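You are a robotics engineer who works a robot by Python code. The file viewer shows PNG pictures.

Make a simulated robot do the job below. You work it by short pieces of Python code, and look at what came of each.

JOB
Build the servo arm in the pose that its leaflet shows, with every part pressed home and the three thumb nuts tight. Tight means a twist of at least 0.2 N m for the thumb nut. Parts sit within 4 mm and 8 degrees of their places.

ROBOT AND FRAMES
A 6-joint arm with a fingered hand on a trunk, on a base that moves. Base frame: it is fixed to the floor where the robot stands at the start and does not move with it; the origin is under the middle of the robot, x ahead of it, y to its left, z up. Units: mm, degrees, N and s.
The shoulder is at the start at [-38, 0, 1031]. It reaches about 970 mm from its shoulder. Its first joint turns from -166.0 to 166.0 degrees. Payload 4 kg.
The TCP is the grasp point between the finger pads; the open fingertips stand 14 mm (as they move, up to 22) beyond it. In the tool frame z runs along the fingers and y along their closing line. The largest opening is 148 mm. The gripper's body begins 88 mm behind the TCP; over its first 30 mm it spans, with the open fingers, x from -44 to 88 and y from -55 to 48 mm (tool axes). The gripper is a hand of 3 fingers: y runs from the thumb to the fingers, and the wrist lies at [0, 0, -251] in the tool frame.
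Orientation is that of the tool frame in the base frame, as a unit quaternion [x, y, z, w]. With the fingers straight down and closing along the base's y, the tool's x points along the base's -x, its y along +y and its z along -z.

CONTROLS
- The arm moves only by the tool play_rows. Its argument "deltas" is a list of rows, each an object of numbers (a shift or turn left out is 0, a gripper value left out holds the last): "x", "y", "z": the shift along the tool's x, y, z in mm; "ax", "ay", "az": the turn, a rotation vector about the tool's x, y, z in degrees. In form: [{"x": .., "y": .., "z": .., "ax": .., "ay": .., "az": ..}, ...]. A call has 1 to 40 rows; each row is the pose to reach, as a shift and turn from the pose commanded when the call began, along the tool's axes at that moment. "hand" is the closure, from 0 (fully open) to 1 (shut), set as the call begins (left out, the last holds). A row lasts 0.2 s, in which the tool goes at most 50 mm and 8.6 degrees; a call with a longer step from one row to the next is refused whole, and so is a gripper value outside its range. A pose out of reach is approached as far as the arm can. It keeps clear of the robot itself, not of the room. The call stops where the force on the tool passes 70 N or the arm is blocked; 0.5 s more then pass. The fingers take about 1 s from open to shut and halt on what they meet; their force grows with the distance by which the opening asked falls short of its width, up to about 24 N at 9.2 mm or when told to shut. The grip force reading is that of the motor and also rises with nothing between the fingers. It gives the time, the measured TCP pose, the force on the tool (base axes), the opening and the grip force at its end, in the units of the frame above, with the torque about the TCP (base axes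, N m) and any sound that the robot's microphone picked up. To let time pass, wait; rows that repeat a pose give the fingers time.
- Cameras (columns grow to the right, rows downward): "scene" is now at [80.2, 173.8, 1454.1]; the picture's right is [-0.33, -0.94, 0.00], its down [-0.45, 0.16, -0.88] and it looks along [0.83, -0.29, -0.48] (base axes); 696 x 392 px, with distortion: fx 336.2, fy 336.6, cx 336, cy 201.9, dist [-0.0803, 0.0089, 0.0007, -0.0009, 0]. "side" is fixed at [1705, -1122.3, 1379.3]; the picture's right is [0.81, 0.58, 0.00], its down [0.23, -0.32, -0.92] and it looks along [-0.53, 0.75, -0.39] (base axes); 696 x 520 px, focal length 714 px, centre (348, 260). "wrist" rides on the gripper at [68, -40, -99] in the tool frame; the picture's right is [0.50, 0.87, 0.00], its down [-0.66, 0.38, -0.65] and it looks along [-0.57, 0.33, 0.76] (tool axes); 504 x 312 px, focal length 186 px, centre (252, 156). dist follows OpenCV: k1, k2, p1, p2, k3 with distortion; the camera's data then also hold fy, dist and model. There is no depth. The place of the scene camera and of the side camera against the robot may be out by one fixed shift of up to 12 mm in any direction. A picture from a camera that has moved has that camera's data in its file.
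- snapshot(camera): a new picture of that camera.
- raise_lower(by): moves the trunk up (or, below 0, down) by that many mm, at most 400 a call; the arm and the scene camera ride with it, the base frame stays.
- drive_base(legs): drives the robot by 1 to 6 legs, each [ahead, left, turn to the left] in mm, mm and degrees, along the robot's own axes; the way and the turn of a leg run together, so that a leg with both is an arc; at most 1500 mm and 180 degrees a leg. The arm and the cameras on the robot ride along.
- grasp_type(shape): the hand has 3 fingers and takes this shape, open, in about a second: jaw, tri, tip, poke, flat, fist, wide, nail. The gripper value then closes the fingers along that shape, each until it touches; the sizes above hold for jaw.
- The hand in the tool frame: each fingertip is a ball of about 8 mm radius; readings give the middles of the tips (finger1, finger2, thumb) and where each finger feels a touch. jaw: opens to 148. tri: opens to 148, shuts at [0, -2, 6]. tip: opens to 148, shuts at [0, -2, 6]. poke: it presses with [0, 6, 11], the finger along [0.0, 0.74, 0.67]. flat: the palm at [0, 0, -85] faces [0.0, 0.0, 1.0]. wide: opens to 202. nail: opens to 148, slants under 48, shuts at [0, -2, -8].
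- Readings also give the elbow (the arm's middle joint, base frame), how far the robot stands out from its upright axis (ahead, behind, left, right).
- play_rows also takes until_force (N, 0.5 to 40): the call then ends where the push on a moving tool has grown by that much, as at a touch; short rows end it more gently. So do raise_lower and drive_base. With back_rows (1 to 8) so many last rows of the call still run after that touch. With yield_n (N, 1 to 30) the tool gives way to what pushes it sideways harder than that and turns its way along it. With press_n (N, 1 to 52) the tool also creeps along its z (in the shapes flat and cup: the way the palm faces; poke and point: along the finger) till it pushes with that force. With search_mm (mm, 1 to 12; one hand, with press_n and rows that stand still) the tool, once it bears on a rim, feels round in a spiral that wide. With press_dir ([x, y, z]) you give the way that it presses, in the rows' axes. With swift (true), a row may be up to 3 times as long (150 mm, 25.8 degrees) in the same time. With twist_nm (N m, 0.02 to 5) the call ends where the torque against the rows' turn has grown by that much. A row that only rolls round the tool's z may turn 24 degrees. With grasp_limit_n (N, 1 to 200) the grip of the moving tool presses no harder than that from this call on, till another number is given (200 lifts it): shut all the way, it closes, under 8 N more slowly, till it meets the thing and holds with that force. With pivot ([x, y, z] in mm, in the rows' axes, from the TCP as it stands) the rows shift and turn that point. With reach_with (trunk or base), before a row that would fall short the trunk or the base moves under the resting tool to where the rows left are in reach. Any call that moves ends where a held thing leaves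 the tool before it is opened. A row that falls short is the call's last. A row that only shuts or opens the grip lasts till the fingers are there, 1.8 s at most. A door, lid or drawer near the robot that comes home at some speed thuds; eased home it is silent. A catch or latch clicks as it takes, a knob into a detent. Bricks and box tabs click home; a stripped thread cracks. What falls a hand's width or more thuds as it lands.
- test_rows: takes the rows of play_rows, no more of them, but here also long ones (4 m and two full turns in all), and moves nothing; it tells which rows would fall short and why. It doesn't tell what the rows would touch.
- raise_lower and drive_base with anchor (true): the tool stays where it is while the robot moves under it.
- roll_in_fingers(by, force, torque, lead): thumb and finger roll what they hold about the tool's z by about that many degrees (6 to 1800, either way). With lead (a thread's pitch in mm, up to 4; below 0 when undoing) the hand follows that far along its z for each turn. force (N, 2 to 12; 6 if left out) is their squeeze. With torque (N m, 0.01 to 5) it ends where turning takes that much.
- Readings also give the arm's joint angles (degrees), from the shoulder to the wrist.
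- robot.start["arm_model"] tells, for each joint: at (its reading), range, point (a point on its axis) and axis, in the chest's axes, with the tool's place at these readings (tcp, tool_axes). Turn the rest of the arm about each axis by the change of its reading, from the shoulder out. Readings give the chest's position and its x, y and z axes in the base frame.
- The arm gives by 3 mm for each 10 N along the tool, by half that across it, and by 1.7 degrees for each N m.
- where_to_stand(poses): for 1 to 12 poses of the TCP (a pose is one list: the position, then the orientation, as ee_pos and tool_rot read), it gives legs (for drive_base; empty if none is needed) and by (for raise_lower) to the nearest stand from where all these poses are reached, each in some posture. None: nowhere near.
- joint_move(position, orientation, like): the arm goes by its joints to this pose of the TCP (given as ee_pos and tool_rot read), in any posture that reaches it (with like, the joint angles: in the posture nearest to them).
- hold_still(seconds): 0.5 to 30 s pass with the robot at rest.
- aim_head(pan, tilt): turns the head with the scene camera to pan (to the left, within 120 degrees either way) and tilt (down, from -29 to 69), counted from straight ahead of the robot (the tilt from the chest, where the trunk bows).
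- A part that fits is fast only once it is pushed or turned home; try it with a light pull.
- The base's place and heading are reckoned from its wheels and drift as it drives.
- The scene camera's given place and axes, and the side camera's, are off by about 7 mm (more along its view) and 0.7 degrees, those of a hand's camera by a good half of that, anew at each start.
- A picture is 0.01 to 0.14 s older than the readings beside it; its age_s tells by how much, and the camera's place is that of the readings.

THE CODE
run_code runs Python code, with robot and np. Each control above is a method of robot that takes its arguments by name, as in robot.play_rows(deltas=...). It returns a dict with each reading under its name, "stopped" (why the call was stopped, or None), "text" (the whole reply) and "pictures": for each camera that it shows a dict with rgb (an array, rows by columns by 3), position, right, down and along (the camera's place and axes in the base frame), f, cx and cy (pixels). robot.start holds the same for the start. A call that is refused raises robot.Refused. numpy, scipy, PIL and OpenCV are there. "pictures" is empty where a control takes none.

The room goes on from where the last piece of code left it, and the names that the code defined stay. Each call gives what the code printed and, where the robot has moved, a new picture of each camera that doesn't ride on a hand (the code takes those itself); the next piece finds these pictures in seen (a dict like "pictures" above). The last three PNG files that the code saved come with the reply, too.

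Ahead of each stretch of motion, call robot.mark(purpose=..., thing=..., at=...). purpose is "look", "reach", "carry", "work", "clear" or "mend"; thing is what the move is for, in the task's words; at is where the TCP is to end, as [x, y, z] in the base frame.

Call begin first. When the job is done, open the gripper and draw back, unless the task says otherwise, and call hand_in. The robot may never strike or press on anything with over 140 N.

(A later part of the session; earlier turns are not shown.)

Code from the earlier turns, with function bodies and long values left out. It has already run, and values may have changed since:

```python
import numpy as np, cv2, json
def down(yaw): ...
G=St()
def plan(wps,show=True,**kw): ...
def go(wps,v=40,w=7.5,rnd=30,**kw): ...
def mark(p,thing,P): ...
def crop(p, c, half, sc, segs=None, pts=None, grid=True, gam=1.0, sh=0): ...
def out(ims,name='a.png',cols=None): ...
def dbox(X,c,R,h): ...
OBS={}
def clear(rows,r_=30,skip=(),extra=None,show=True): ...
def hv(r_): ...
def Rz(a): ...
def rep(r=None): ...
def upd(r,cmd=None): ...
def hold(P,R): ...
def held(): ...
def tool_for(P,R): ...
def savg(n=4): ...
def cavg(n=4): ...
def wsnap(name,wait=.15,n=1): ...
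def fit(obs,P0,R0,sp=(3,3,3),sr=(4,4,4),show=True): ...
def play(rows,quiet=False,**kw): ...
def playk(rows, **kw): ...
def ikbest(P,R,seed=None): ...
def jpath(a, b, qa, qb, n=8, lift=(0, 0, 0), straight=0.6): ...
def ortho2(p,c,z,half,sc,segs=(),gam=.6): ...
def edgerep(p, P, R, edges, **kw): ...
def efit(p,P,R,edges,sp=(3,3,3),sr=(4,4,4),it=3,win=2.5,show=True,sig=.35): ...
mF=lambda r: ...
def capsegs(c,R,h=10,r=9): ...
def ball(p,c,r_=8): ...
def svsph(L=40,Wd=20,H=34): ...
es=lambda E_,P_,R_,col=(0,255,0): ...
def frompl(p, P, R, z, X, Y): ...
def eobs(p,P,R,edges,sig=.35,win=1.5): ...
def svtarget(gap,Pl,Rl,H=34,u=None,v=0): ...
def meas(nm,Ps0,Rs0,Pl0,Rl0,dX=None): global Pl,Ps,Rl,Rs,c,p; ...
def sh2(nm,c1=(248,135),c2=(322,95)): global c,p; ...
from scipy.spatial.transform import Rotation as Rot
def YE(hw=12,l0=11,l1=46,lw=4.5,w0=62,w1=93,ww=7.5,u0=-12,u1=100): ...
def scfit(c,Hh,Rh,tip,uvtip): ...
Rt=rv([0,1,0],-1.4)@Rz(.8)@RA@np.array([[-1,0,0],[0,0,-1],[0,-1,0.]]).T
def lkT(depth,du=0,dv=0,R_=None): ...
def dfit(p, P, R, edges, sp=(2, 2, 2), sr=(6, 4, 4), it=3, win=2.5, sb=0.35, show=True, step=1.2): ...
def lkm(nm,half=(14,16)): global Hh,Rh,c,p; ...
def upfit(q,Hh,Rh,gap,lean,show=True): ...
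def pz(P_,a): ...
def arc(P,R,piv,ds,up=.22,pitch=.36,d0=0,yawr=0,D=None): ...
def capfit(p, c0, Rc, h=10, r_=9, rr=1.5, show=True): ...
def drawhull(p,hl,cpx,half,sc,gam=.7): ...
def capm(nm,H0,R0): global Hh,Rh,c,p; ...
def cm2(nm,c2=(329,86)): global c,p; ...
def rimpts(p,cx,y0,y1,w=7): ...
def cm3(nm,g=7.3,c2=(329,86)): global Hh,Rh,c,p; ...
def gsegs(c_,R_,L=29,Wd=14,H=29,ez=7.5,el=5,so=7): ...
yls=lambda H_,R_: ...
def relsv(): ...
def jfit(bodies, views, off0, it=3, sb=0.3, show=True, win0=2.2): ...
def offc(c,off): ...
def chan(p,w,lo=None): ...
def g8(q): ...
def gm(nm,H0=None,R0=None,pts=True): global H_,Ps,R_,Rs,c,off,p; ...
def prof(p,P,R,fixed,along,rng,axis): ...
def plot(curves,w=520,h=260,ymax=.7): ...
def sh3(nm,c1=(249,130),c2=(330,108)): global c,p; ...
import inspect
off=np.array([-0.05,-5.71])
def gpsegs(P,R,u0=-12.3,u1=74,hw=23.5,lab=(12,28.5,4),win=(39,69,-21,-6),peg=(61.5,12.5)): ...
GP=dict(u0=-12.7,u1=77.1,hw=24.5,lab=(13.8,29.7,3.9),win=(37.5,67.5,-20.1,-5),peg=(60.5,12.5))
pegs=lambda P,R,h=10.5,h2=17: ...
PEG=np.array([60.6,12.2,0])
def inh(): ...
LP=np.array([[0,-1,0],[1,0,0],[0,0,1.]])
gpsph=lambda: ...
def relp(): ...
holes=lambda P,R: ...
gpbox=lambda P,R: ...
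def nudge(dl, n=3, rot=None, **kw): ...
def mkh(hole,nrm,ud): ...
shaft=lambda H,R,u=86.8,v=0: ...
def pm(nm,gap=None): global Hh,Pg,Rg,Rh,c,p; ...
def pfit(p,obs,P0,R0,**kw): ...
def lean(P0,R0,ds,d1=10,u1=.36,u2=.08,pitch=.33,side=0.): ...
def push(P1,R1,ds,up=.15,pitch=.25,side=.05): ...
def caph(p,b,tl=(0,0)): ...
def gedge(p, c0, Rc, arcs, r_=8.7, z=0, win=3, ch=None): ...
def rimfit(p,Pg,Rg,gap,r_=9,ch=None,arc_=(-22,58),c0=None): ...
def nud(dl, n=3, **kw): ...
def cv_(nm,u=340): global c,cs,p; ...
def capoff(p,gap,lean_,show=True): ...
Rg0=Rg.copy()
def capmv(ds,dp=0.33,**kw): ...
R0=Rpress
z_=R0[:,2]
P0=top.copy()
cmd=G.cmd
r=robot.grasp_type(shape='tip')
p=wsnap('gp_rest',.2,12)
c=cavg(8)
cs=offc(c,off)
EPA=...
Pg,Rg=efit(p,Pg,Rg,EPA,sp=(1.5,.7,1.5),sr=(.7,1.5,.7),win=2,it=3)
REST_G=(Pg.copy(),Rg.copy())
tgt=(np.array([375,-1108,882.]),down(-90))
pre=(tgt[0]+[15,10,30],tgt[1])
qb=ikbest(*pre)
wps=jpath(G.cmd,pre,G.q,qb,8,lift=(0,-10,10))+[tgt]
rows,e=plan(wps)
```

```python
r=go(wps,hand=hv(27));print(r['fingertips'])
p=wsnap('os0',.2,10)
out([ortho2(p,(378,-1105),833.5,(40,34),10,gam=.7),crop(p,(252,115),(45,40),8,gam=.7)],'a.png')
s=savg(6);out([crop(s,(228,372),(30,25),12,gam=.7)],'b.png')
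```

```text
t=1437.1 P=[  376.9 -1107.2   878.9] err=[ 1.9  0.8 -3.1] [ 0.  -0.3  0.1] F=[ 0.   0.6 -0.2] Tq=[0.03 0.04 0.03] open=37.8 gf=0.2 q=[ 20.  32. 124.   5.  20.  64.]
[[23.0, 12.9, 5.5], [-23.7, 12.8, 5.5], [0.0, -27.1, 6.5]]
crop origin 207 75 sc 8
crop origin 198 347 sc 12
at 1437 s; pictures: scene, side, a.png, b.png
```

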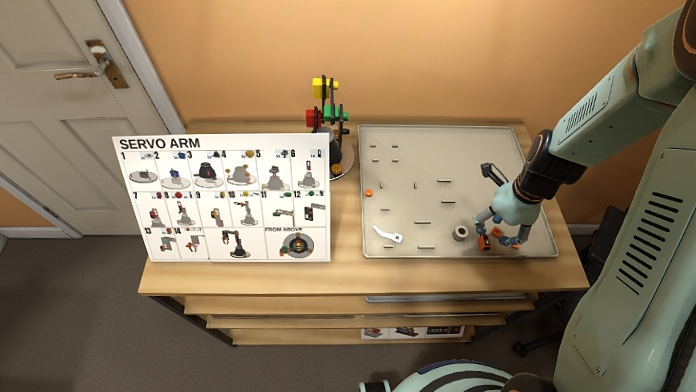

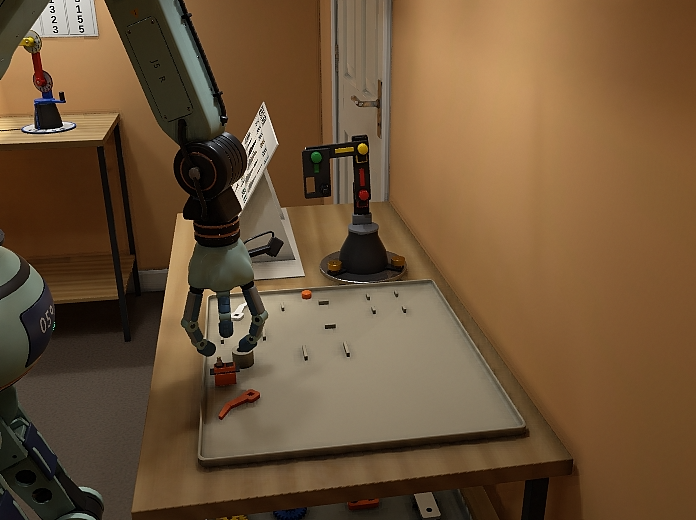

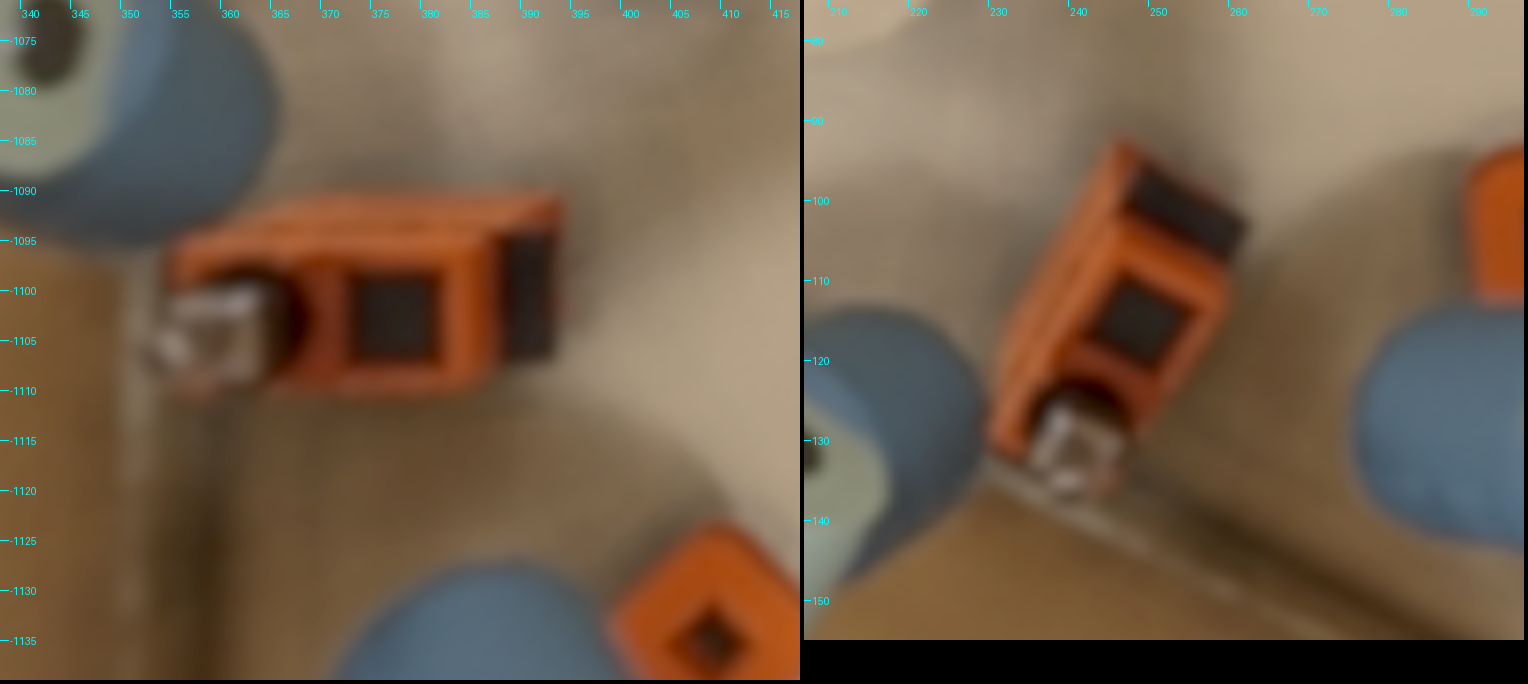

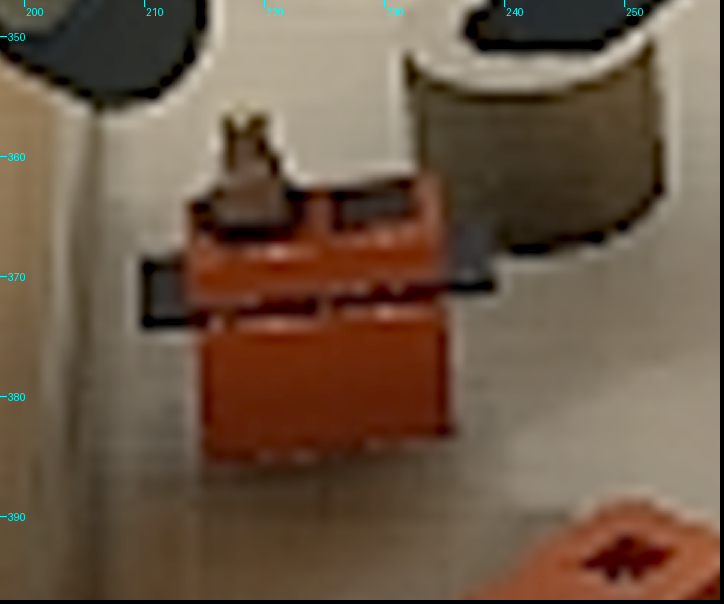

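```python
Ps=np.array([369.5,-1102.6,833.5]);Rs=Rz(180)
EO=[((-13.0,-3.5,.3),(-13.0,3.5,.3),'lab0'),((-3,-3.5,.3),(-3,3.5,.3),'lab1'),((-11.5,5,.3),(-4.5,5,.3),'lab+'),((-11.5,-5,.3),(-4.5,-5,.3),'lab-'),((-13,7,0),(3,7,0),'s+'),((-12,-7,-29),(8,-7,-29),'bot-'),((-14.5,-5,-7),(-14.5,5,-7),'earin'),((-19.5,-4,-9.2),(-19.5,5,-9.2),'earout'),((-18.5,7,-7),(-16,7,-7),'ear+')]
edgerep(p,Ps,Rs,EO,win=2,step=1.2)
Ps,Rs=efit(p,Ps,Rs,EO,sp=(2,2,1),sr=(.3,.3,3),win=2,it=3);edgerep(p,Ps,Rs,EO,win=1.5,step=1.2)
ys=np.degrees(np.arctan2(Rs[1,0],Rs[0,0]));print(ys)
out([crop(p,(247,115),(24,28),16,gam=.7,segs=gsegs(Ps,Rs)[:2]+gsegs(Ps,Rs)[-2:]+es(EO,Ps,Rs,(0,255,255)))],'a.png')
Rt_=down(ys+90);T_=Ps+Rt_[:,1]*5.3+[0,0,3];print(T_);clear([(T_,Rt_)],27,skip=('osv',))
```

```text
lab0 -13.36(0.00,7) | lab1 -2.80(0.03,7) | lab+ 5.27(0.03,7) | lab- -5.87(0.28,7) | s+ 5.41(0.97,13) | bot- -6.40(0.50,16) | earin -12.96(0.14,10) | earout -21.19(0.08,3) | ear+ 7.18(0.09,3)
efit P [  369.09 -1102.98   833.35] d [-0.41 -0.38 -0.15 -0.08  0.11  1.  ] +- [0.49 0.28 0.92 0.28 0.33 0.84] rms 0.68 28
lab0 -13.73(0.00,7) | lab1 -3.10(0.05,7) | lab+ 5.09(0.00,7) | lab- -5.91(0.16,4) | s+ 7.28(0.54,7) | bot- -6.75(0.44,16) | earin -13.29(0.13,10) | ear+ 7.18(0.13,3)
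-178.99934706074686
crop origin 223 87 sc 16
[  369.18 -1108.28   836.35]
n 1 maxerr 0.01 qmin [ 21.  38. 124.   7.  14.  61.] qmax [ 21.  38. 124.   7.  14.  61.] end [ 21.  38. 124.   7.  14.  61.] maxstep 0
{'table': (20.3, 0, 9), 'stand': (9.4, 0, 29)}
at 1437 s; pictures: a.png
```

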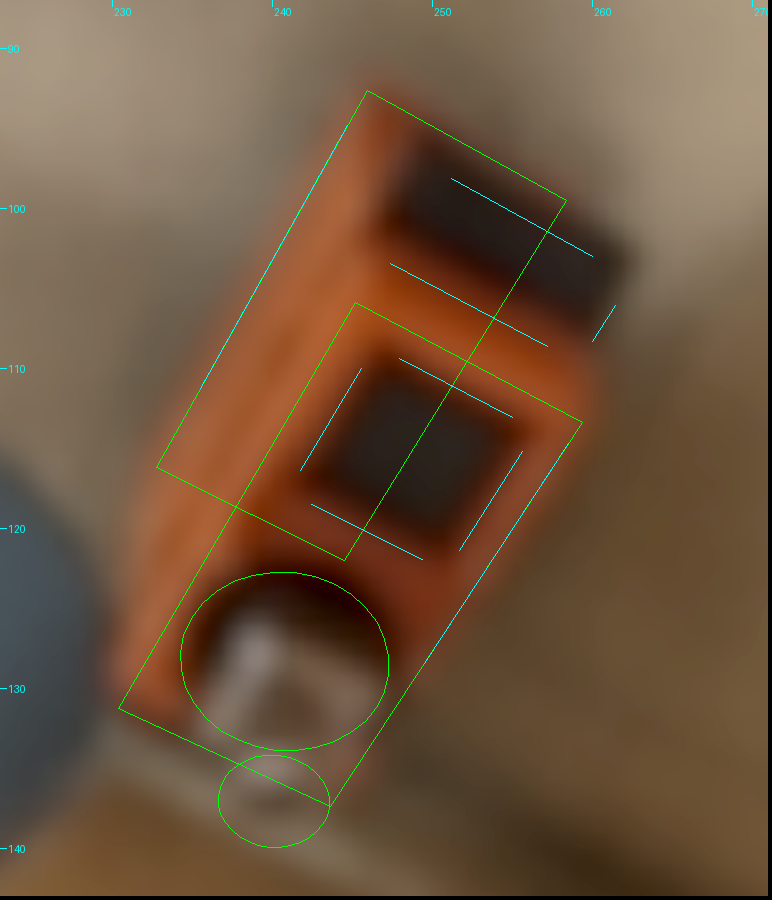

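```python
Ps=np.array([369.6,-1102.7,833.4]);Rs=Rz(180);Rt_=down(-90);T_=Ps+Rt_[:,1]*5.3+[0,0,3]
mark('reach','orange servo',T_)
r=play([(T_+[2,0,32],Rt_),(T_+[0,0,20],Rt_),(T_+[0,0,10],Rt_),(T_+[0,0,3],Rt_),(T_,Rt_)]);print(r['fingertips'],r.get('touch'))
p=wsnap('os1',.1,8)
EO=[((-13.35,-3.5,.3),(-13.35,3.5,.3),'lab0'),((-2.8,-3.5,.3),(-2.8,3.5,.3),'lab1'),((-11.5,5.3,.3),(-4.5,5.3,.3),'lab+'),((-11.5,-5.5,.3),(-4.5,-5.5,.3),'lab-'),((-12,-7,-29),(0,-7,-29),'bot-'),((-14.2,-5,-7),(-14.2,5,-7),'earin')]
out([crop(p,(250,140),(40,38),12,gam=.7,segs=gsegs(Ps,Rs)[:2]+gsegs(Ps,Rs)[-2:]+es(EO,Ps,Rs,(0,255,255)))],'a.png')
edgerep(p,Ps,Rs,EO,win=2.5,step=1.2)
```

```text
t=1438.5 P=[  369.3 -1108.9   839. ] err=[-0.3 -0.9  2.6] [-0.1  0.1  0.1] F=[ 0.4 -0.1  0.4] Tq=[-0.01 -0.05  0.04] open=37.8 gf=0.1 q=[ 20.  38. 124.   6.  14.  63.]
[[23.0, 12.9, 5.5], [-23.7, 12.8, 5.5], [0.0, -27.1, 6.5]] None
crop origin 210 102 sc 12
lab0 -13.28(0.07,9) | lab1 -2.39(0.03,9) | bot- -5.15(0.09,12) | earin -12.43(1.10,9)
at 1438 s; pictures: scene, side, a.png
```

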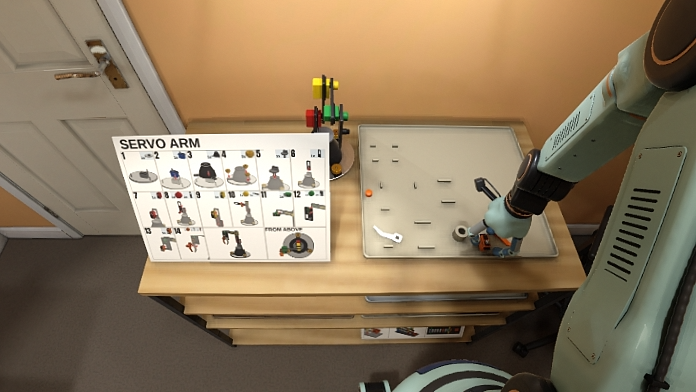

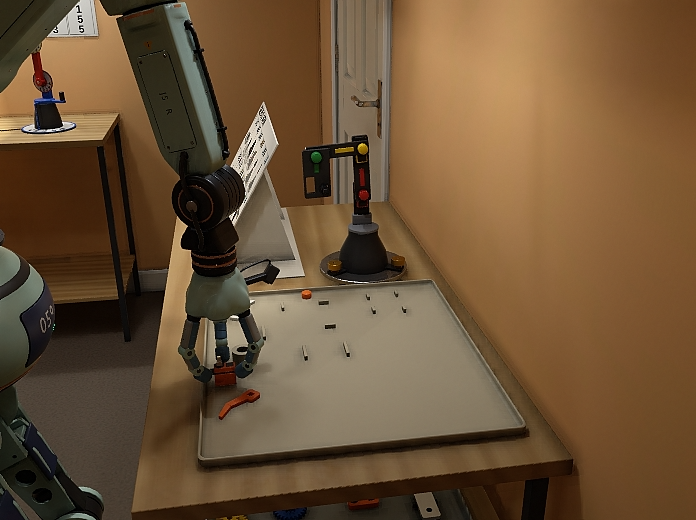

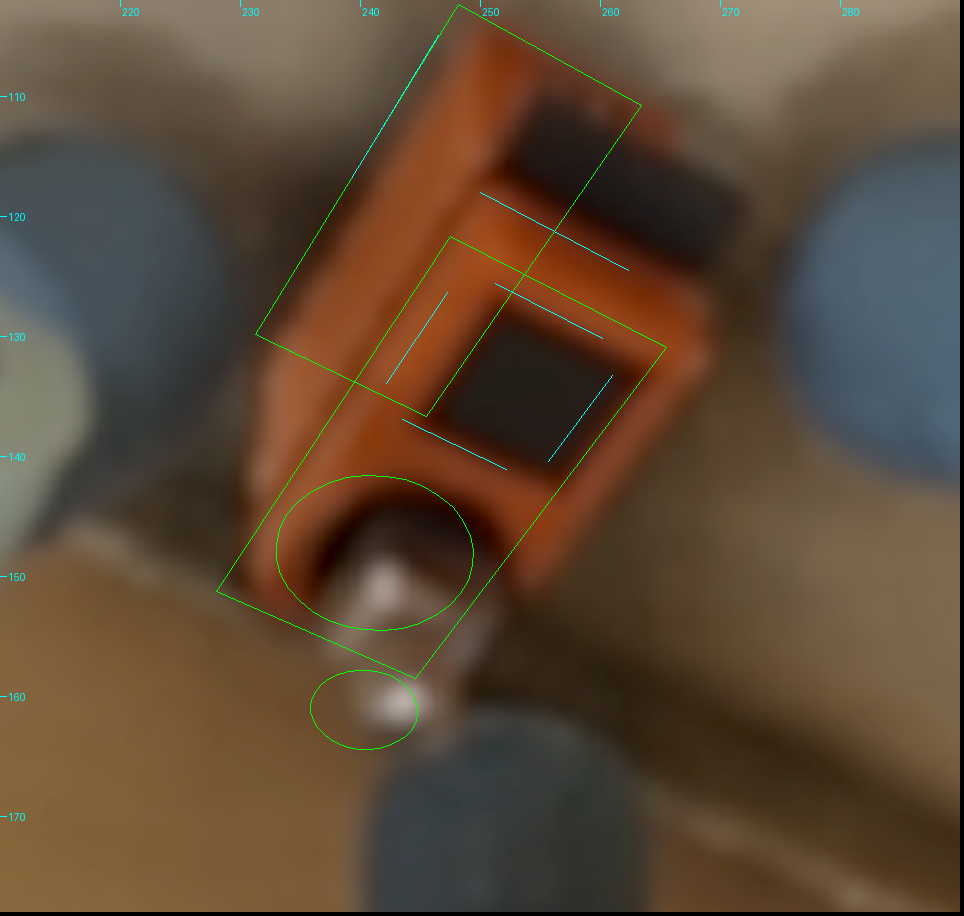

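```python
s=savg(8)
P_,R_2=efit(p,Ps+[0,-2.2,0],Rs,EO,sp=(2,2,3),sr=(.2,.2,2),win=2,it=3);print('in hand',(G.R.T@(P_-G.P)).round(2))
tips=[G.P+G.R@np.array(t) for t in r['fingertips']]
out([crop(s,(226,370),(32,20),18,gam=.7,segs=gsegs(P_,R_2)[:6]+[(ball(s,t),(255,0,255)) for t in tips]),crop(s,(226,370),(32,20),18,gam=.7)],'a.png',cols=1)
```

```text
efit P [  370.78 -1104.11   835.57] d [ 1.18  0.79  2.17  0.   -0.01  0.93] +- [0.51 0.31 0.92 0.18 0.2  1.01] rms 0.19 25
in hand [ 1.48 -4.82  3.42]
crop origin 194 350 sc 18
crop origin 194 350 sc 18
at 1438 s; pictures: a.png
```

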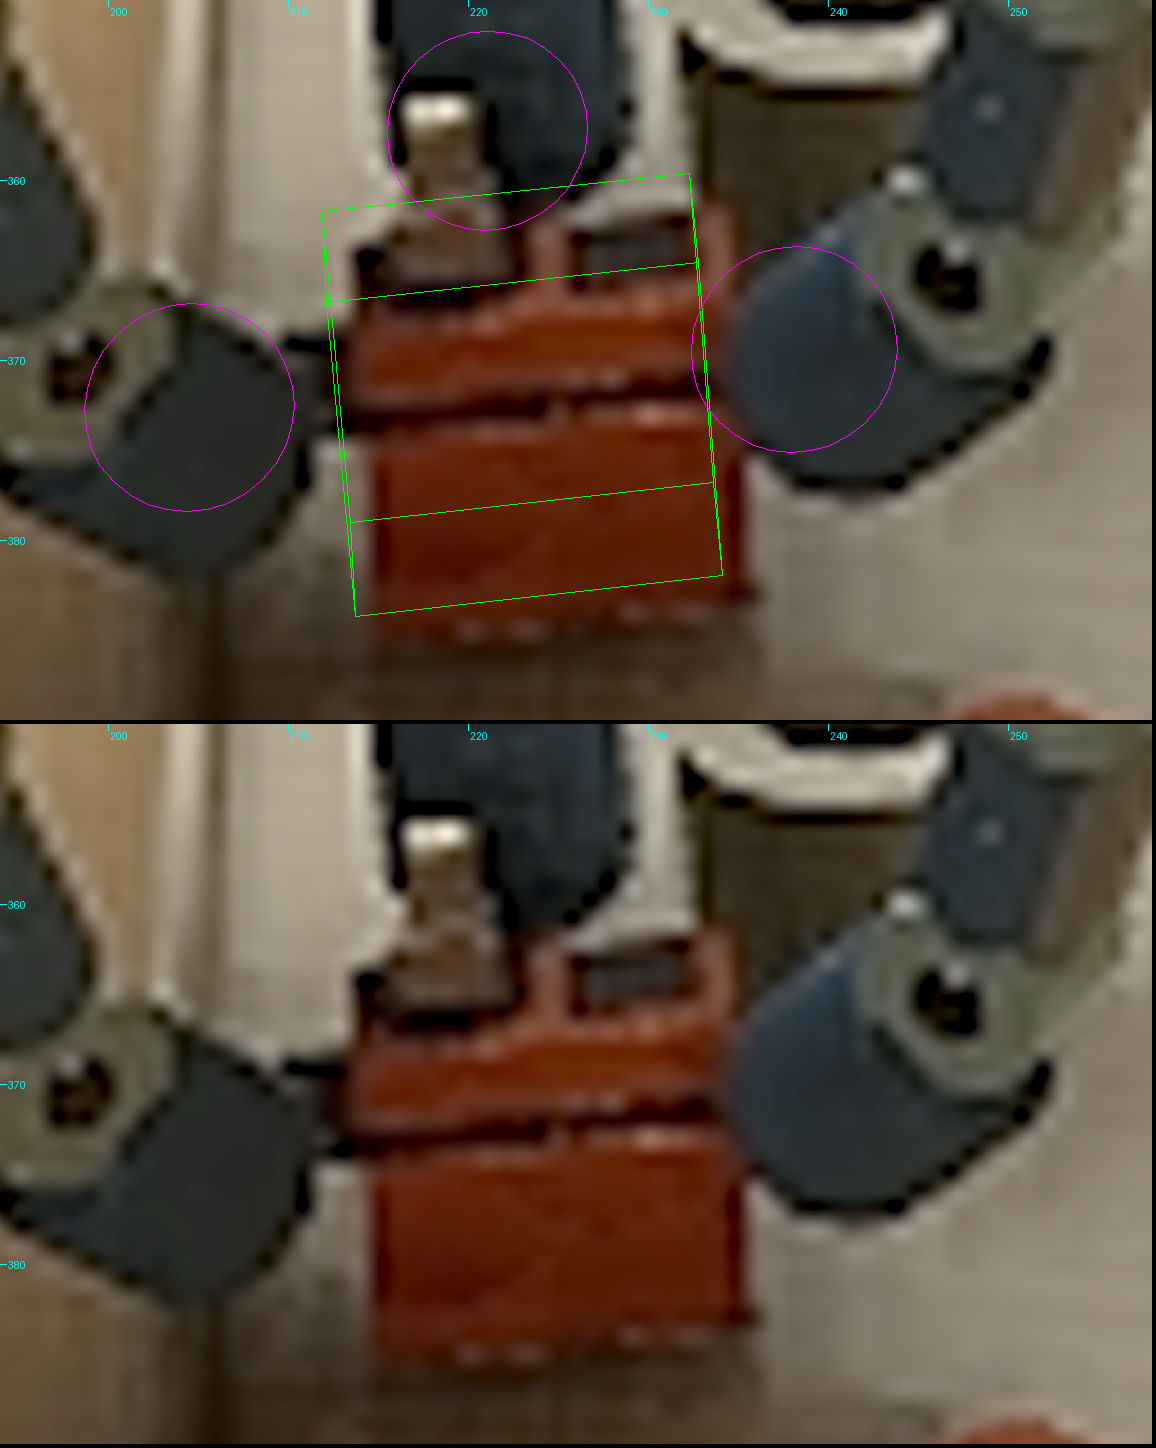

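```python
r=playk([(G.cmd[0]+[1.2,-.3,-.6],G.cmd[1])]*2,hand=1,grasp_limit_n=7);print(r['fingertips'],r.get('touch'))
r=playk([G.cmd]*2);print(r['fingertips'],r.get('touch'))
p=wsnap('os2',.05,6)
out([crop(p,(250,140),(40,38),12,gam=.7)],'a.png')
```

```text
t=1439.3 P=[  369.8 -1107.9   838.4] err=[-0.7  1.4  0. ] [ 0. -0. -0.] F=[-0.4 -0.6  1.1] Tq=[-0.02 -0.02  0.01] open=19.1 gf=2.9 q=[ 20.  38. 124.   6.  14.  63.] | touch: [[16.1, 2.6, 5.5], [-14.1, 2.8, 6.8], [0.3, -11.2, 6.7]]
[[17.1, 9.6, 4.8], [-15.8, 8.6, 6.6], [-0.2, -19.1, 6.5]] [[16.1, 2.6, 5.5], [-14.1, 2.8, 6.8], [0.3, -11.2, 6.7]]
t=1440.0 P=[  369.8 -1107.9   838.1] err=[-0.7  1.4 -0.3] [ 0. -0. -0.] F=[0.1 0.5 0.2] Tq=[-0.01  0.01 -0.01] open=20.3 gf=7.5 q=[ 20.  38. 124.   6.  14.  63.] | mean force: [-0.03, 0.11, 0.09] | touch: [[11.7, 2.0, 4.4], [-11.4, 2.6, 4.4], [0.3, -11.9, 4.1]]
[[11.9, 8.8, 4.0], [-11.3, 7.9, 4.1], [-0.2, -18.2, 5.5]] [[11.7, 2.0, 4.4], [-11.4, 2.6, 4.4], [0.3, -11.9, 4.1]]
crop origin 210 102 sc 12
at 1440 s; pictures: scene, side, a.png
```

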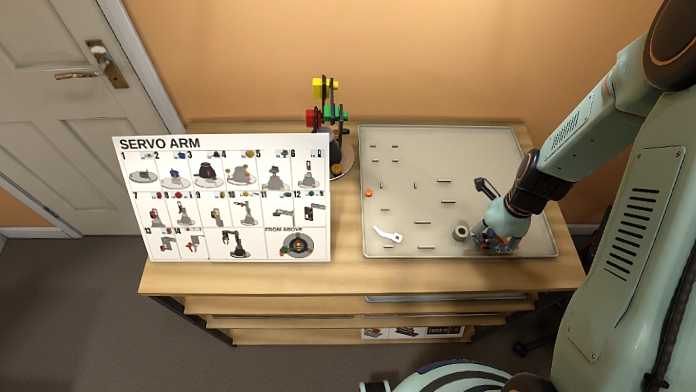

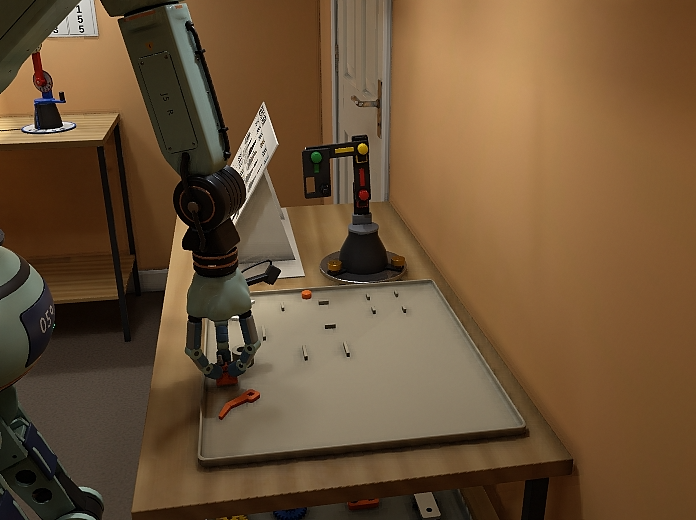

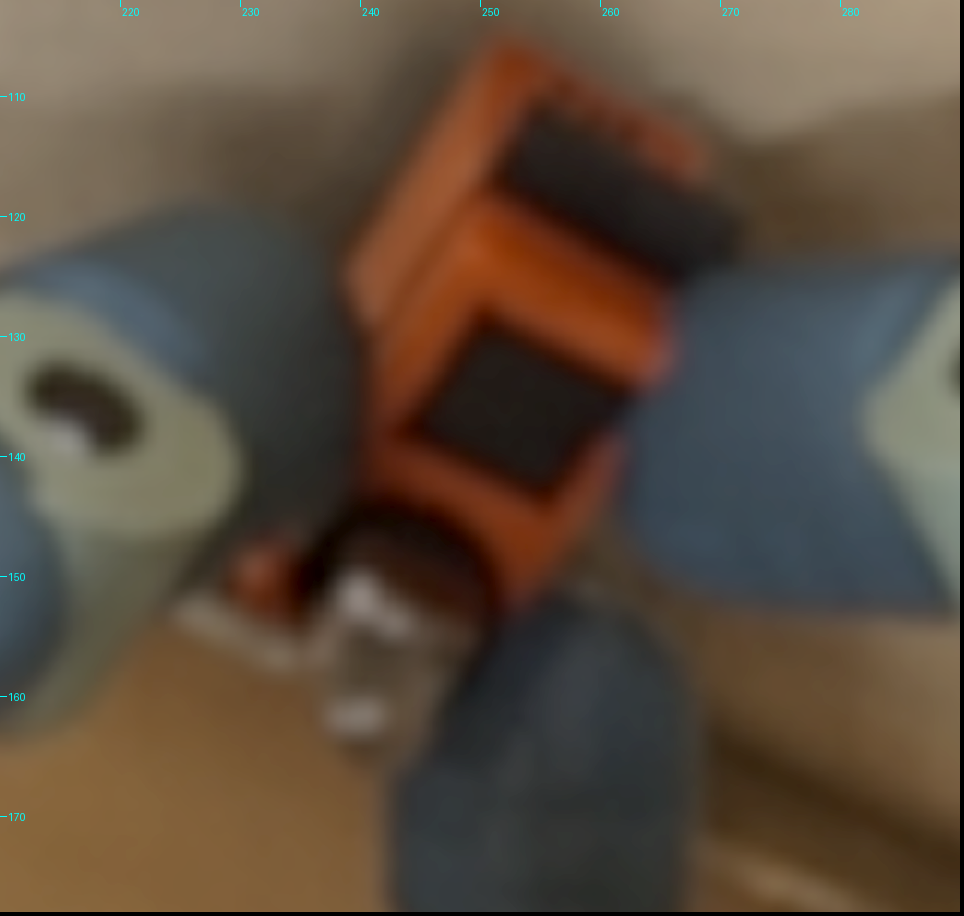

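```python
WIN=np.array([52.5,-12.55,0]);mark('carry','orange servo',REST_G[0]+REST_G[1]@(WIN+[0,5,20]))
P0=G.cmd[0].copy();r=play([(P0+[0,0,d],G.cmd[1]) for d in (3,8,14)]);print(r['fingertips'],r.get('touch'))
p=wsnap('os3',.05,8)
EO=[((-13.35,-3.5,.3),(-13.35,3.5,.3),'lab0'),((-2.8,-3.5,.3),(-2.8,3.5,.3),'lab1'),((-7,5.3,.3),(-4,5.3,.3),'lab+'),((-11.5,-5.5,.3),(-4.5,-5.5,.3),'lab-'),((-12,-7,-29),(8,-7,-29),'bot-'),((-14.2,-5,-7),(-14.2,5,-7),'earin'),((-14.5,-5,-29),(-14.5,5,-29),'botend')]
Ps=G.P+G.R@[.4,-4.8,2.3];Rs=G.R@np.diag([-1,1,-1.])
Ps,Rs=efit(p,Ps,Rs,EO,sp=(1.5,.5,1.5),sr=(3,3,1),win=2.5,it=4);hold(Ps,Rs);print(G.hP.round(2),np.degrees(G.hR[:2,2]).round(1),np.degrees(G.hR[1,0]).round(1))
out([crop(p,(250,135),(30,36),12,gam=.7),crop(p,(250,135),(30,36),12,gam=.7,segs=gsegs(Ps,Rs)[:2]+gsegs(Ps,Rs)[-2:]+es(EO,Ps,Rs,(0,255,255)))],'a.png')
s=savg(6);out([crop(s,(226,362),(32,22),16,gam=.7)],'b.png')
```

```text
t=1440.9 P=[  370.5 -1108.1   852.2] err=[-0.1  1.1 -0.2] [ 0. -0. -0.] F=[ 0.2 -0.5 -0.2] Tq=[-0.05 -0.02  0.02] open=19.3 gf=6.9 q=[ 20.  36. 124.   6.  16.  63.] | touch: [[11.2, 1.2, 4.3], [-10.5, 3.7, 5.5], [-0.1, -11.8, 5.9]]
[[11.9, 8.8, 4.0], [-10.2, 9.2, 3.9], [-0.2, -18.2, 5.5]] [[11.2, 1.2, 4.3], [-10.5, 3.7, 5.5], [-0.1, -11.8, 5.9]]
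efit P [  370.85 -1102.72   849.26] d [ 0.01  0.56 -0.64 -3.7   2.55 -0.16] +- [0.5  0.32 0.89 0.38 0.45 0.72] rms 0.34 26
[ 0.41 -5.36  2.94] [ 2.6 -3.7] -0.3
crop origin 220 99 sc 12
crop origin 220 99 sc 12
crop origin 194 340 sc 16
at 1441 s; pictures: scene, side, a.png, b.png
```

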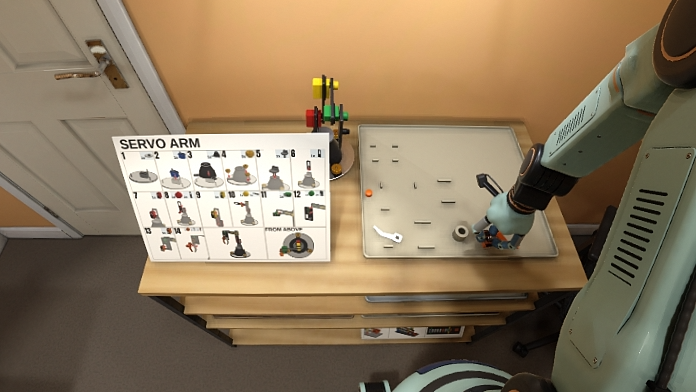

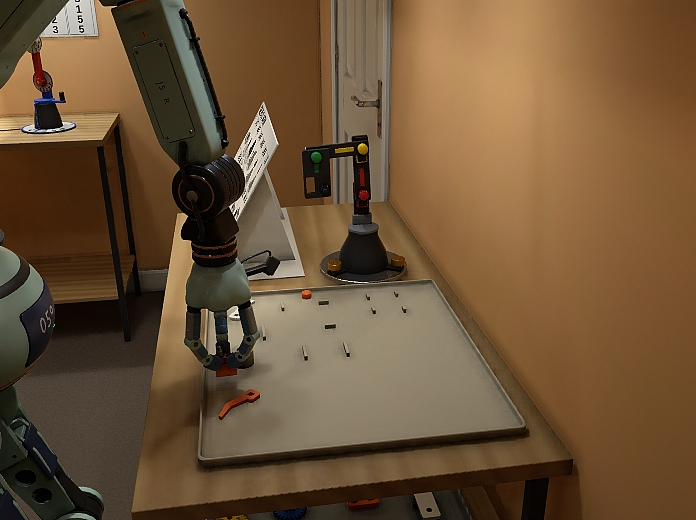

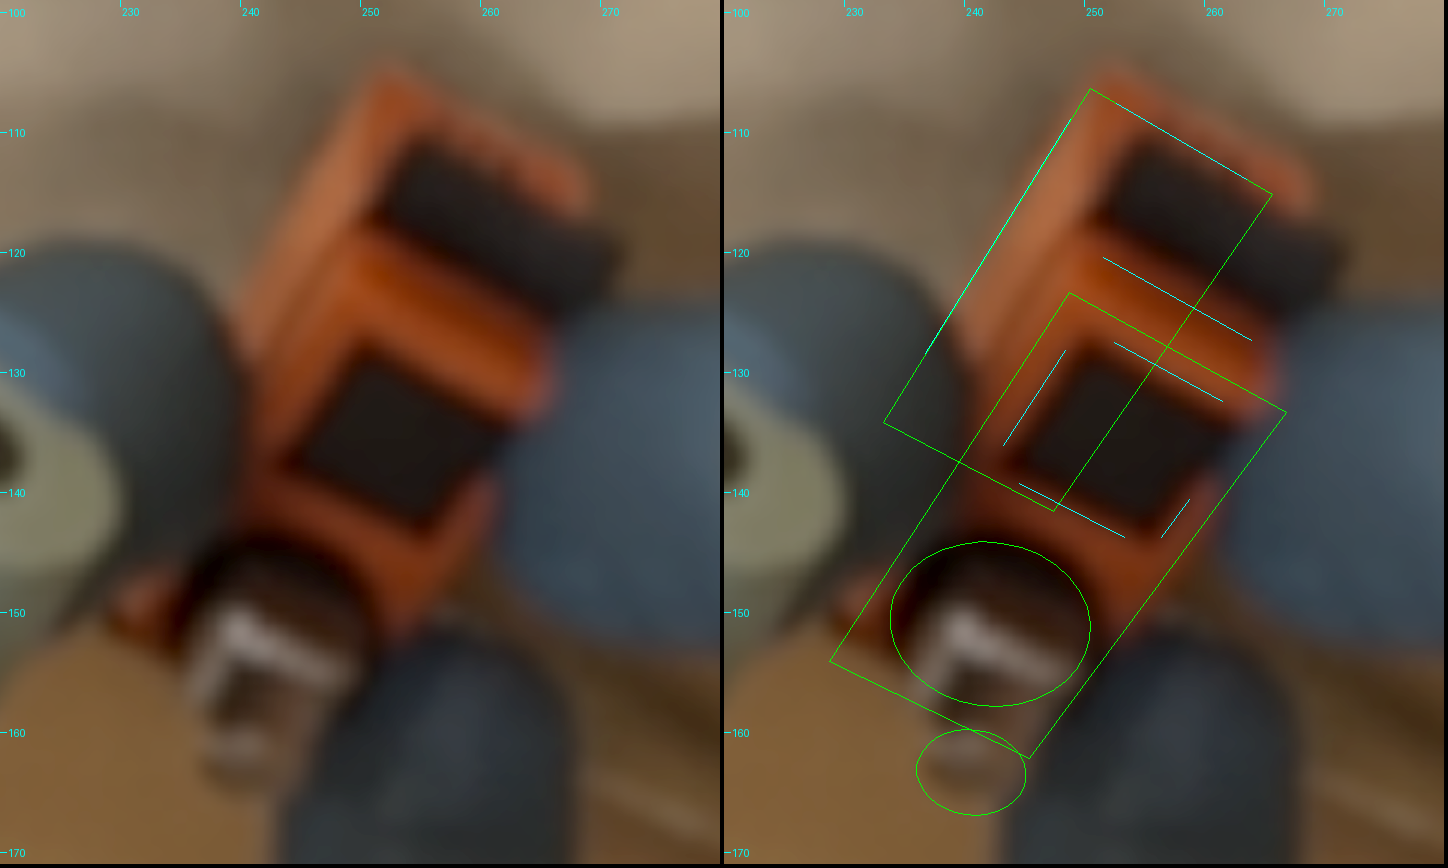

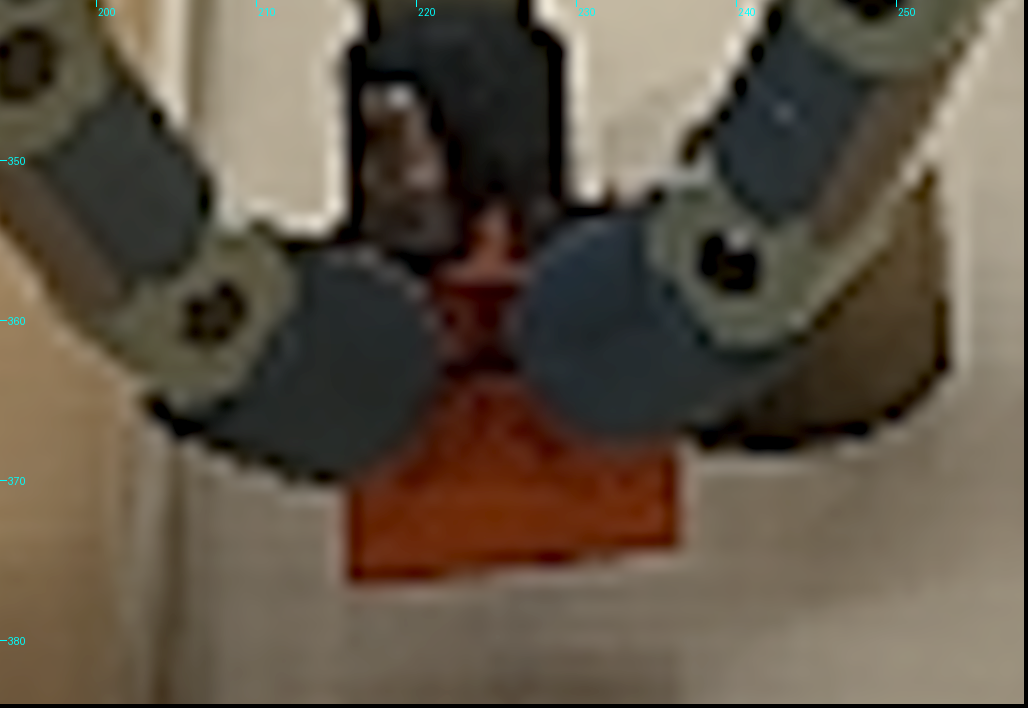

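```python
EO=[((-12.8,-3.5,.3),(-12.8,3.5,.3),'lab0'),((-2.25,-3.5,.3),(-2.25,3.5,.3),'lab1'),((-6.5,5.3,.3),(-3.5,5.3,.3),'lab+'),((-11,-5.5,.3),(-4,-5.5,.3),'lab-'),((-12,-7,-29),(6,-7,-29),'bot-'),((-14.2,-5,-7),(-14.2,5,-7),'earin'),((-14.5,-5,-29),(-14.5,5,-29),'botend')]
Ps,Rs=efit(p,Ps+Rs@[-.8,0,0],Rs,EO,sp=(1.5,.5,1),sr=(3,3,1),win=2.5,it=4);hold(Ps,Rs);print(G.hP.round(2),np.degrees(G.hR[:2,2]).round(1),np.degrees(G.hR[1,0]).round(1));edgerep(p,Ps,Rs,EO,win=2,step=1.2)
Pg,Rg=REST_G
tgt=tool_for(Pg+Rg@(WIN+[0,0,39]),Rg);pre=(tgt[0]+Rg[:,2]*35,tgt[1]);print(tgt[0].round(1))
up=(G.P+[5,0,40],G.cmd[1]);qa=ikbest(*up);qb=ikbest(*pre);print(qb.round())
wps=[up]+jpath(up,pre,qa,qb,8,lift=(0,-10,20))+[tgt]
rows,e=plan(wps,v=38);cl=clear(rows,17,skip=('osv',),extra=svsph(29,14,29))
assert min(v[0] for v in cl.values())>5
r=go(wps,v=38);print(r['fingertips'],r.get('touch'))
p=wsnap('os4',.2,10);c=cavg(8);cs=offc(c,off);Ps,Rs=held()
out([crop(p,(252,125),(42,45),10,gam=.6,segs=gpsegs(Pg,Rg,**GP)+gsegs(Ps,Rs)[:2]),crop(cs,(350,132),(18,22),18,gam=.8)],'a.png')
```

```text
efit P [  371.46 -1102.7    849.4 ] d [-0.19  0.03  0.18 -0.2   1.21  0.  ] +- [0.39 0.24 0.68 0.35 0.44 0.69] rms 0.21 27
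[ 1.02 -5.39  2.79] [ 3.8 -3.9] -0.3
lab0 -12.73(0.06,9) | lab1 -2.17(0.03,9) | lab+ 5.23(0.00,4) | lab- -5.50(0.08,8) | bot- -7.00(0.38,17) | earin -14.49(0.04,5) | botend -14.50(0.23,9)
[ 550.9 -810.9  989. ]
[ 12.  68.   0.  76.  79. 104. -61.]
n 23 maxerr 0.04 qmin [  9.  31.  77.   5.  19. -62.] qmax [ 20.  68. 124.  81. 102.  64.] end [  9.  67.  78.  81. 101. -62.] maxstep [2. 2. 4. 4. 8. 8.]
n 23 maxerr 0.04 qmin [  9.  31.  77.   5.  19. -62.] qmax [ 20.  68. 124.  81. 102.  64.] end [  9.  67.  78.  81. 101. -62.] maxstep [2. 2. 4. 4. 8. 8.]
{'table': (39.1, 0, 39), 'leaflet': (58.2, 22, 43), 'stand': (25.4, 0, 39), 'peg': (9.3, 22, 20), 'yl': (42.4, 22, 39), 'gsv': (32.0, 22, 9), 'gpl': (11.0, 22, 39), 'gcap': (29.5, 22, 39)}
t=1446.0 P=[ 553.  -809.6  989.5] err=[2.2 1.3 0.5] [-0.  -0.1 -0.1] F=[-0.2 -0.8  0.1] Tq=[-0.02  0.04  0.  ] open=19.0 gf=6.8 q=[  9.  67.  77.  81. 102. -62.] | touch: [[9.5, 3.0, 3.9], [-8.9, 3.4, 4.5], [0.0, -11.3, 5.6]]
[[10.2, 8.4, 3.7], [-9.4, 7.9, 3.6], [-0.2, -18.2, 5.5]] [[9.5, 3.0, 3.9], [-8.9, 3.4, 4.5], [0.0, -11.3, 5.6]]
crop origin 210 80 sc 10
crop origin 332 110 sc 18
at 1446 s; pictures: scene, side, a.png
```

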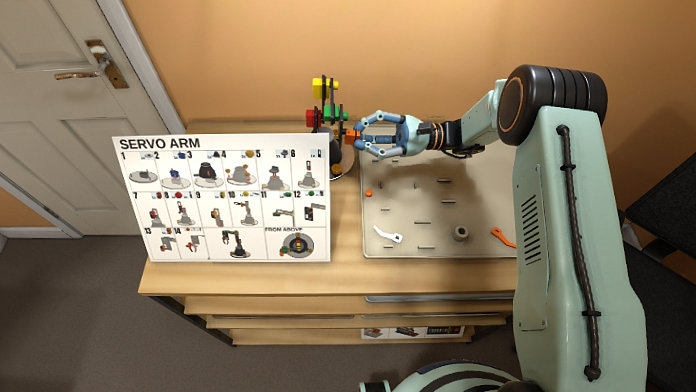

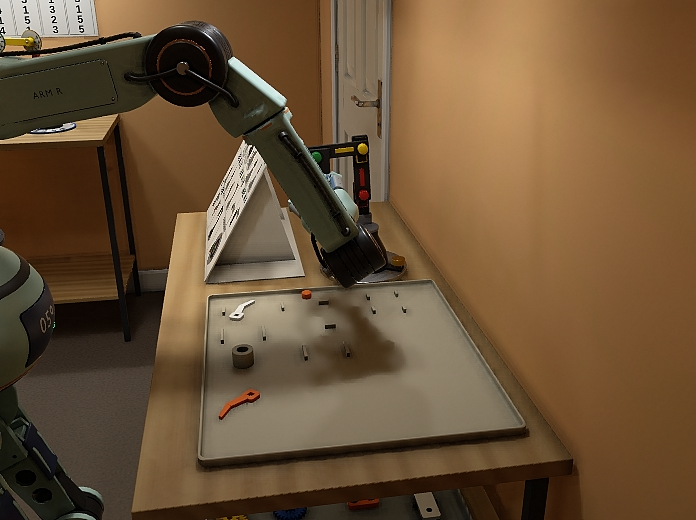

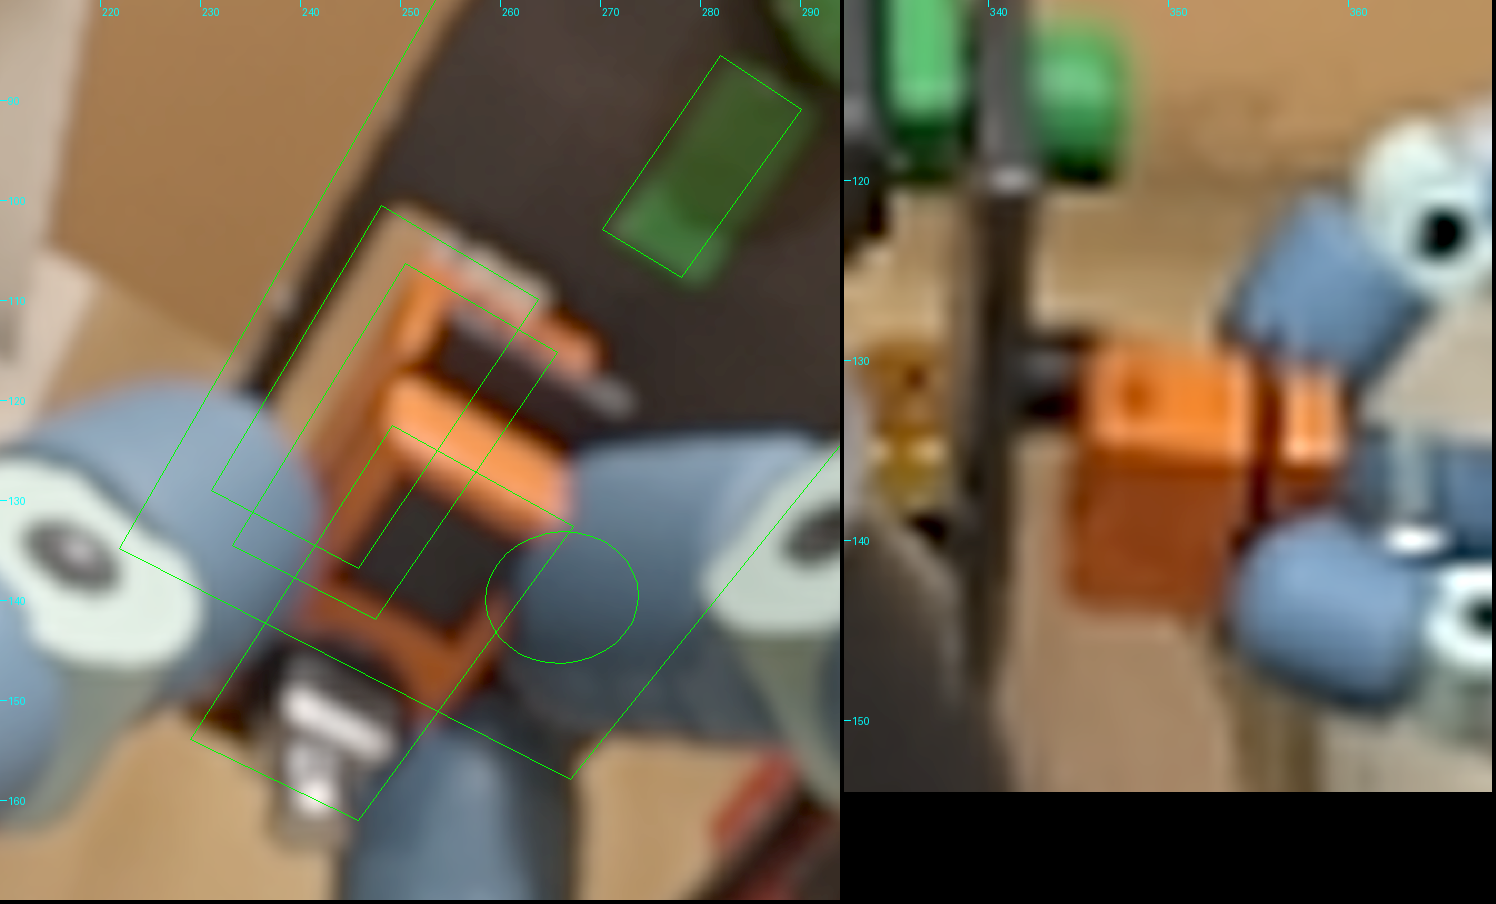

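```python
EPW=[((14,-24.5,0),(52,-24.5,0),'s-'),((37.5,-18.5,0),(37.5,-7,0),'w0'),((40,-20.2,0),(53,-20.2,0),'w-'),((29.7,-2.5,.5),(29.7,2.5,.5),'lab1'),((16,-3.95,.5),(28,-3.95,.5),'lab-'),((16,3.95,.5),(28,3.95,.5),'lab+')]
EPS=[((42,-24.5,0),(70,-24.5,0),'Pf'),((-5,-24.5,0),(14,-24.5,0),'Pf2')]
EOS=[((-8,-7,-29),(12,-7,-29),'Srear'),((-14.5,-5,-29),(-14.5,1,-29),'Srear2'),((-14.5,7,-19),(-14.5,7,-12),'Sfar'),((-14.5,-7,-27),(-14.5,-7,-11),'Smid'),((14.5,-7,-27),(14.5,-7,-16),'Snear'),((-14.5,-5,0),(-14.5,5,0),'Stop')]
def om(nm,P0=None,snap=True,show=True,epw=None,eo=None,eos=None):
    global p,c,cs,Pg,Rg,Ps,Rs,off
    if snap:p=wsnap(nm,.2,10);c=cavg(8)
    epw=epw or EPW;eo=eo or EO;eos=EOS if eos is None else eos
    Pg,Rg=efit(p,Pg if P0 is None else P0,Rg,epw,sp=(3,1.5,3),sr=(.3,.7,.3),win=3,it=4,show=False)
    Ps,Rs=held();Ps,Rs=efit(p,Ps,Rs,eo,sp=(.6,.4,.6),sr=(2,2,1),win=2.2,it=3,show=False)
    B,off=jfit([(Pg,Rg,(2,2,2),(.7,.7,.7)),(Ps,Rs,(.7,.5,.7),(2,2,1))],[(p,0,0,epw),(p,0,1,eo),(c,1,0,EPS),(c,1,1,eos)],off)
    (Pg,Rg),(Ps,Rs)=B;hold(Ps,Rs);cs=offc(c,off)
    print('in hand',G.hP.round(2),np.degrees(G.hR[:2,2]).round(1),'| servo vs plate rot',np.degrees(Rot.from_matrix(Rg.T@Rs).as_rotvec()).round(1),'bottom vs window (down,right,front)',(Rg.T@(Ps-Rs[:,2]*29-Pg)-WIN).round(2))
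    if show:out([crop(p,(256,115),(26,26),14,gam=.6),crop(p,(256,115),(26,26),14,gam=.6,segs=gpsegs(Pg,Rg,**GP)+es(eo,Ps,Rs,(0,255,255))),crop(cs,(347,135),(16,16),18,gam=.8),crop(cs,(347,135),(16,16),18,gam=.8,segs=es(EPS,Pg,Rg)+es(eos,Ps,Rs,(0,255,255)))],'a.png',cols=2)
om('os4',snap=False)
```

```text
body 0 [-0.1  0.   0.3 -0.   0.2 -0. ] +- [0.3 0.2 0.8 0.7 0.5 0.2]
 body 1 [ 0.1 -0.1  0.   0.4  1.4  0.3] +- [0.3 0.2 0.6 0.5 0.8 0.5]
 off [ 0.58 -5.43] lab+:0.1(14) lab-:-0.0(14) lab1:0.0(5) s-:0.1(41) w-:-0.1(13) w0:-0.0(12) bot-:0.0(14) botend:0.1(10) earin:-0.1(12) lab+:0.2(4) lab-:-0.1(8) lab0:-1.2(9) lab1:0.7(9) Pf:0.1(7) Pf2:-0.1(6) Sfar:-0.2(3) Smid:-0.1(7) Snear:0.6(5) Srear:0.8(3) Srear2:0.2(2) Stop:0.1(3)
in hand [ 1.54 -5.41  2.73] [ 3.3 -5.6] | servo vs plate rot [ 1.8  0.3 -0.7] bottom vs window (down,right,front) [-0.53  1.82  8.36]
crop origin 230 89 sc 14
crop origin 230 89 sc 14
crop origin 331 119 sc 18
crop origin 331 119 sc 18
at 1446 s; pictures: a.png
```

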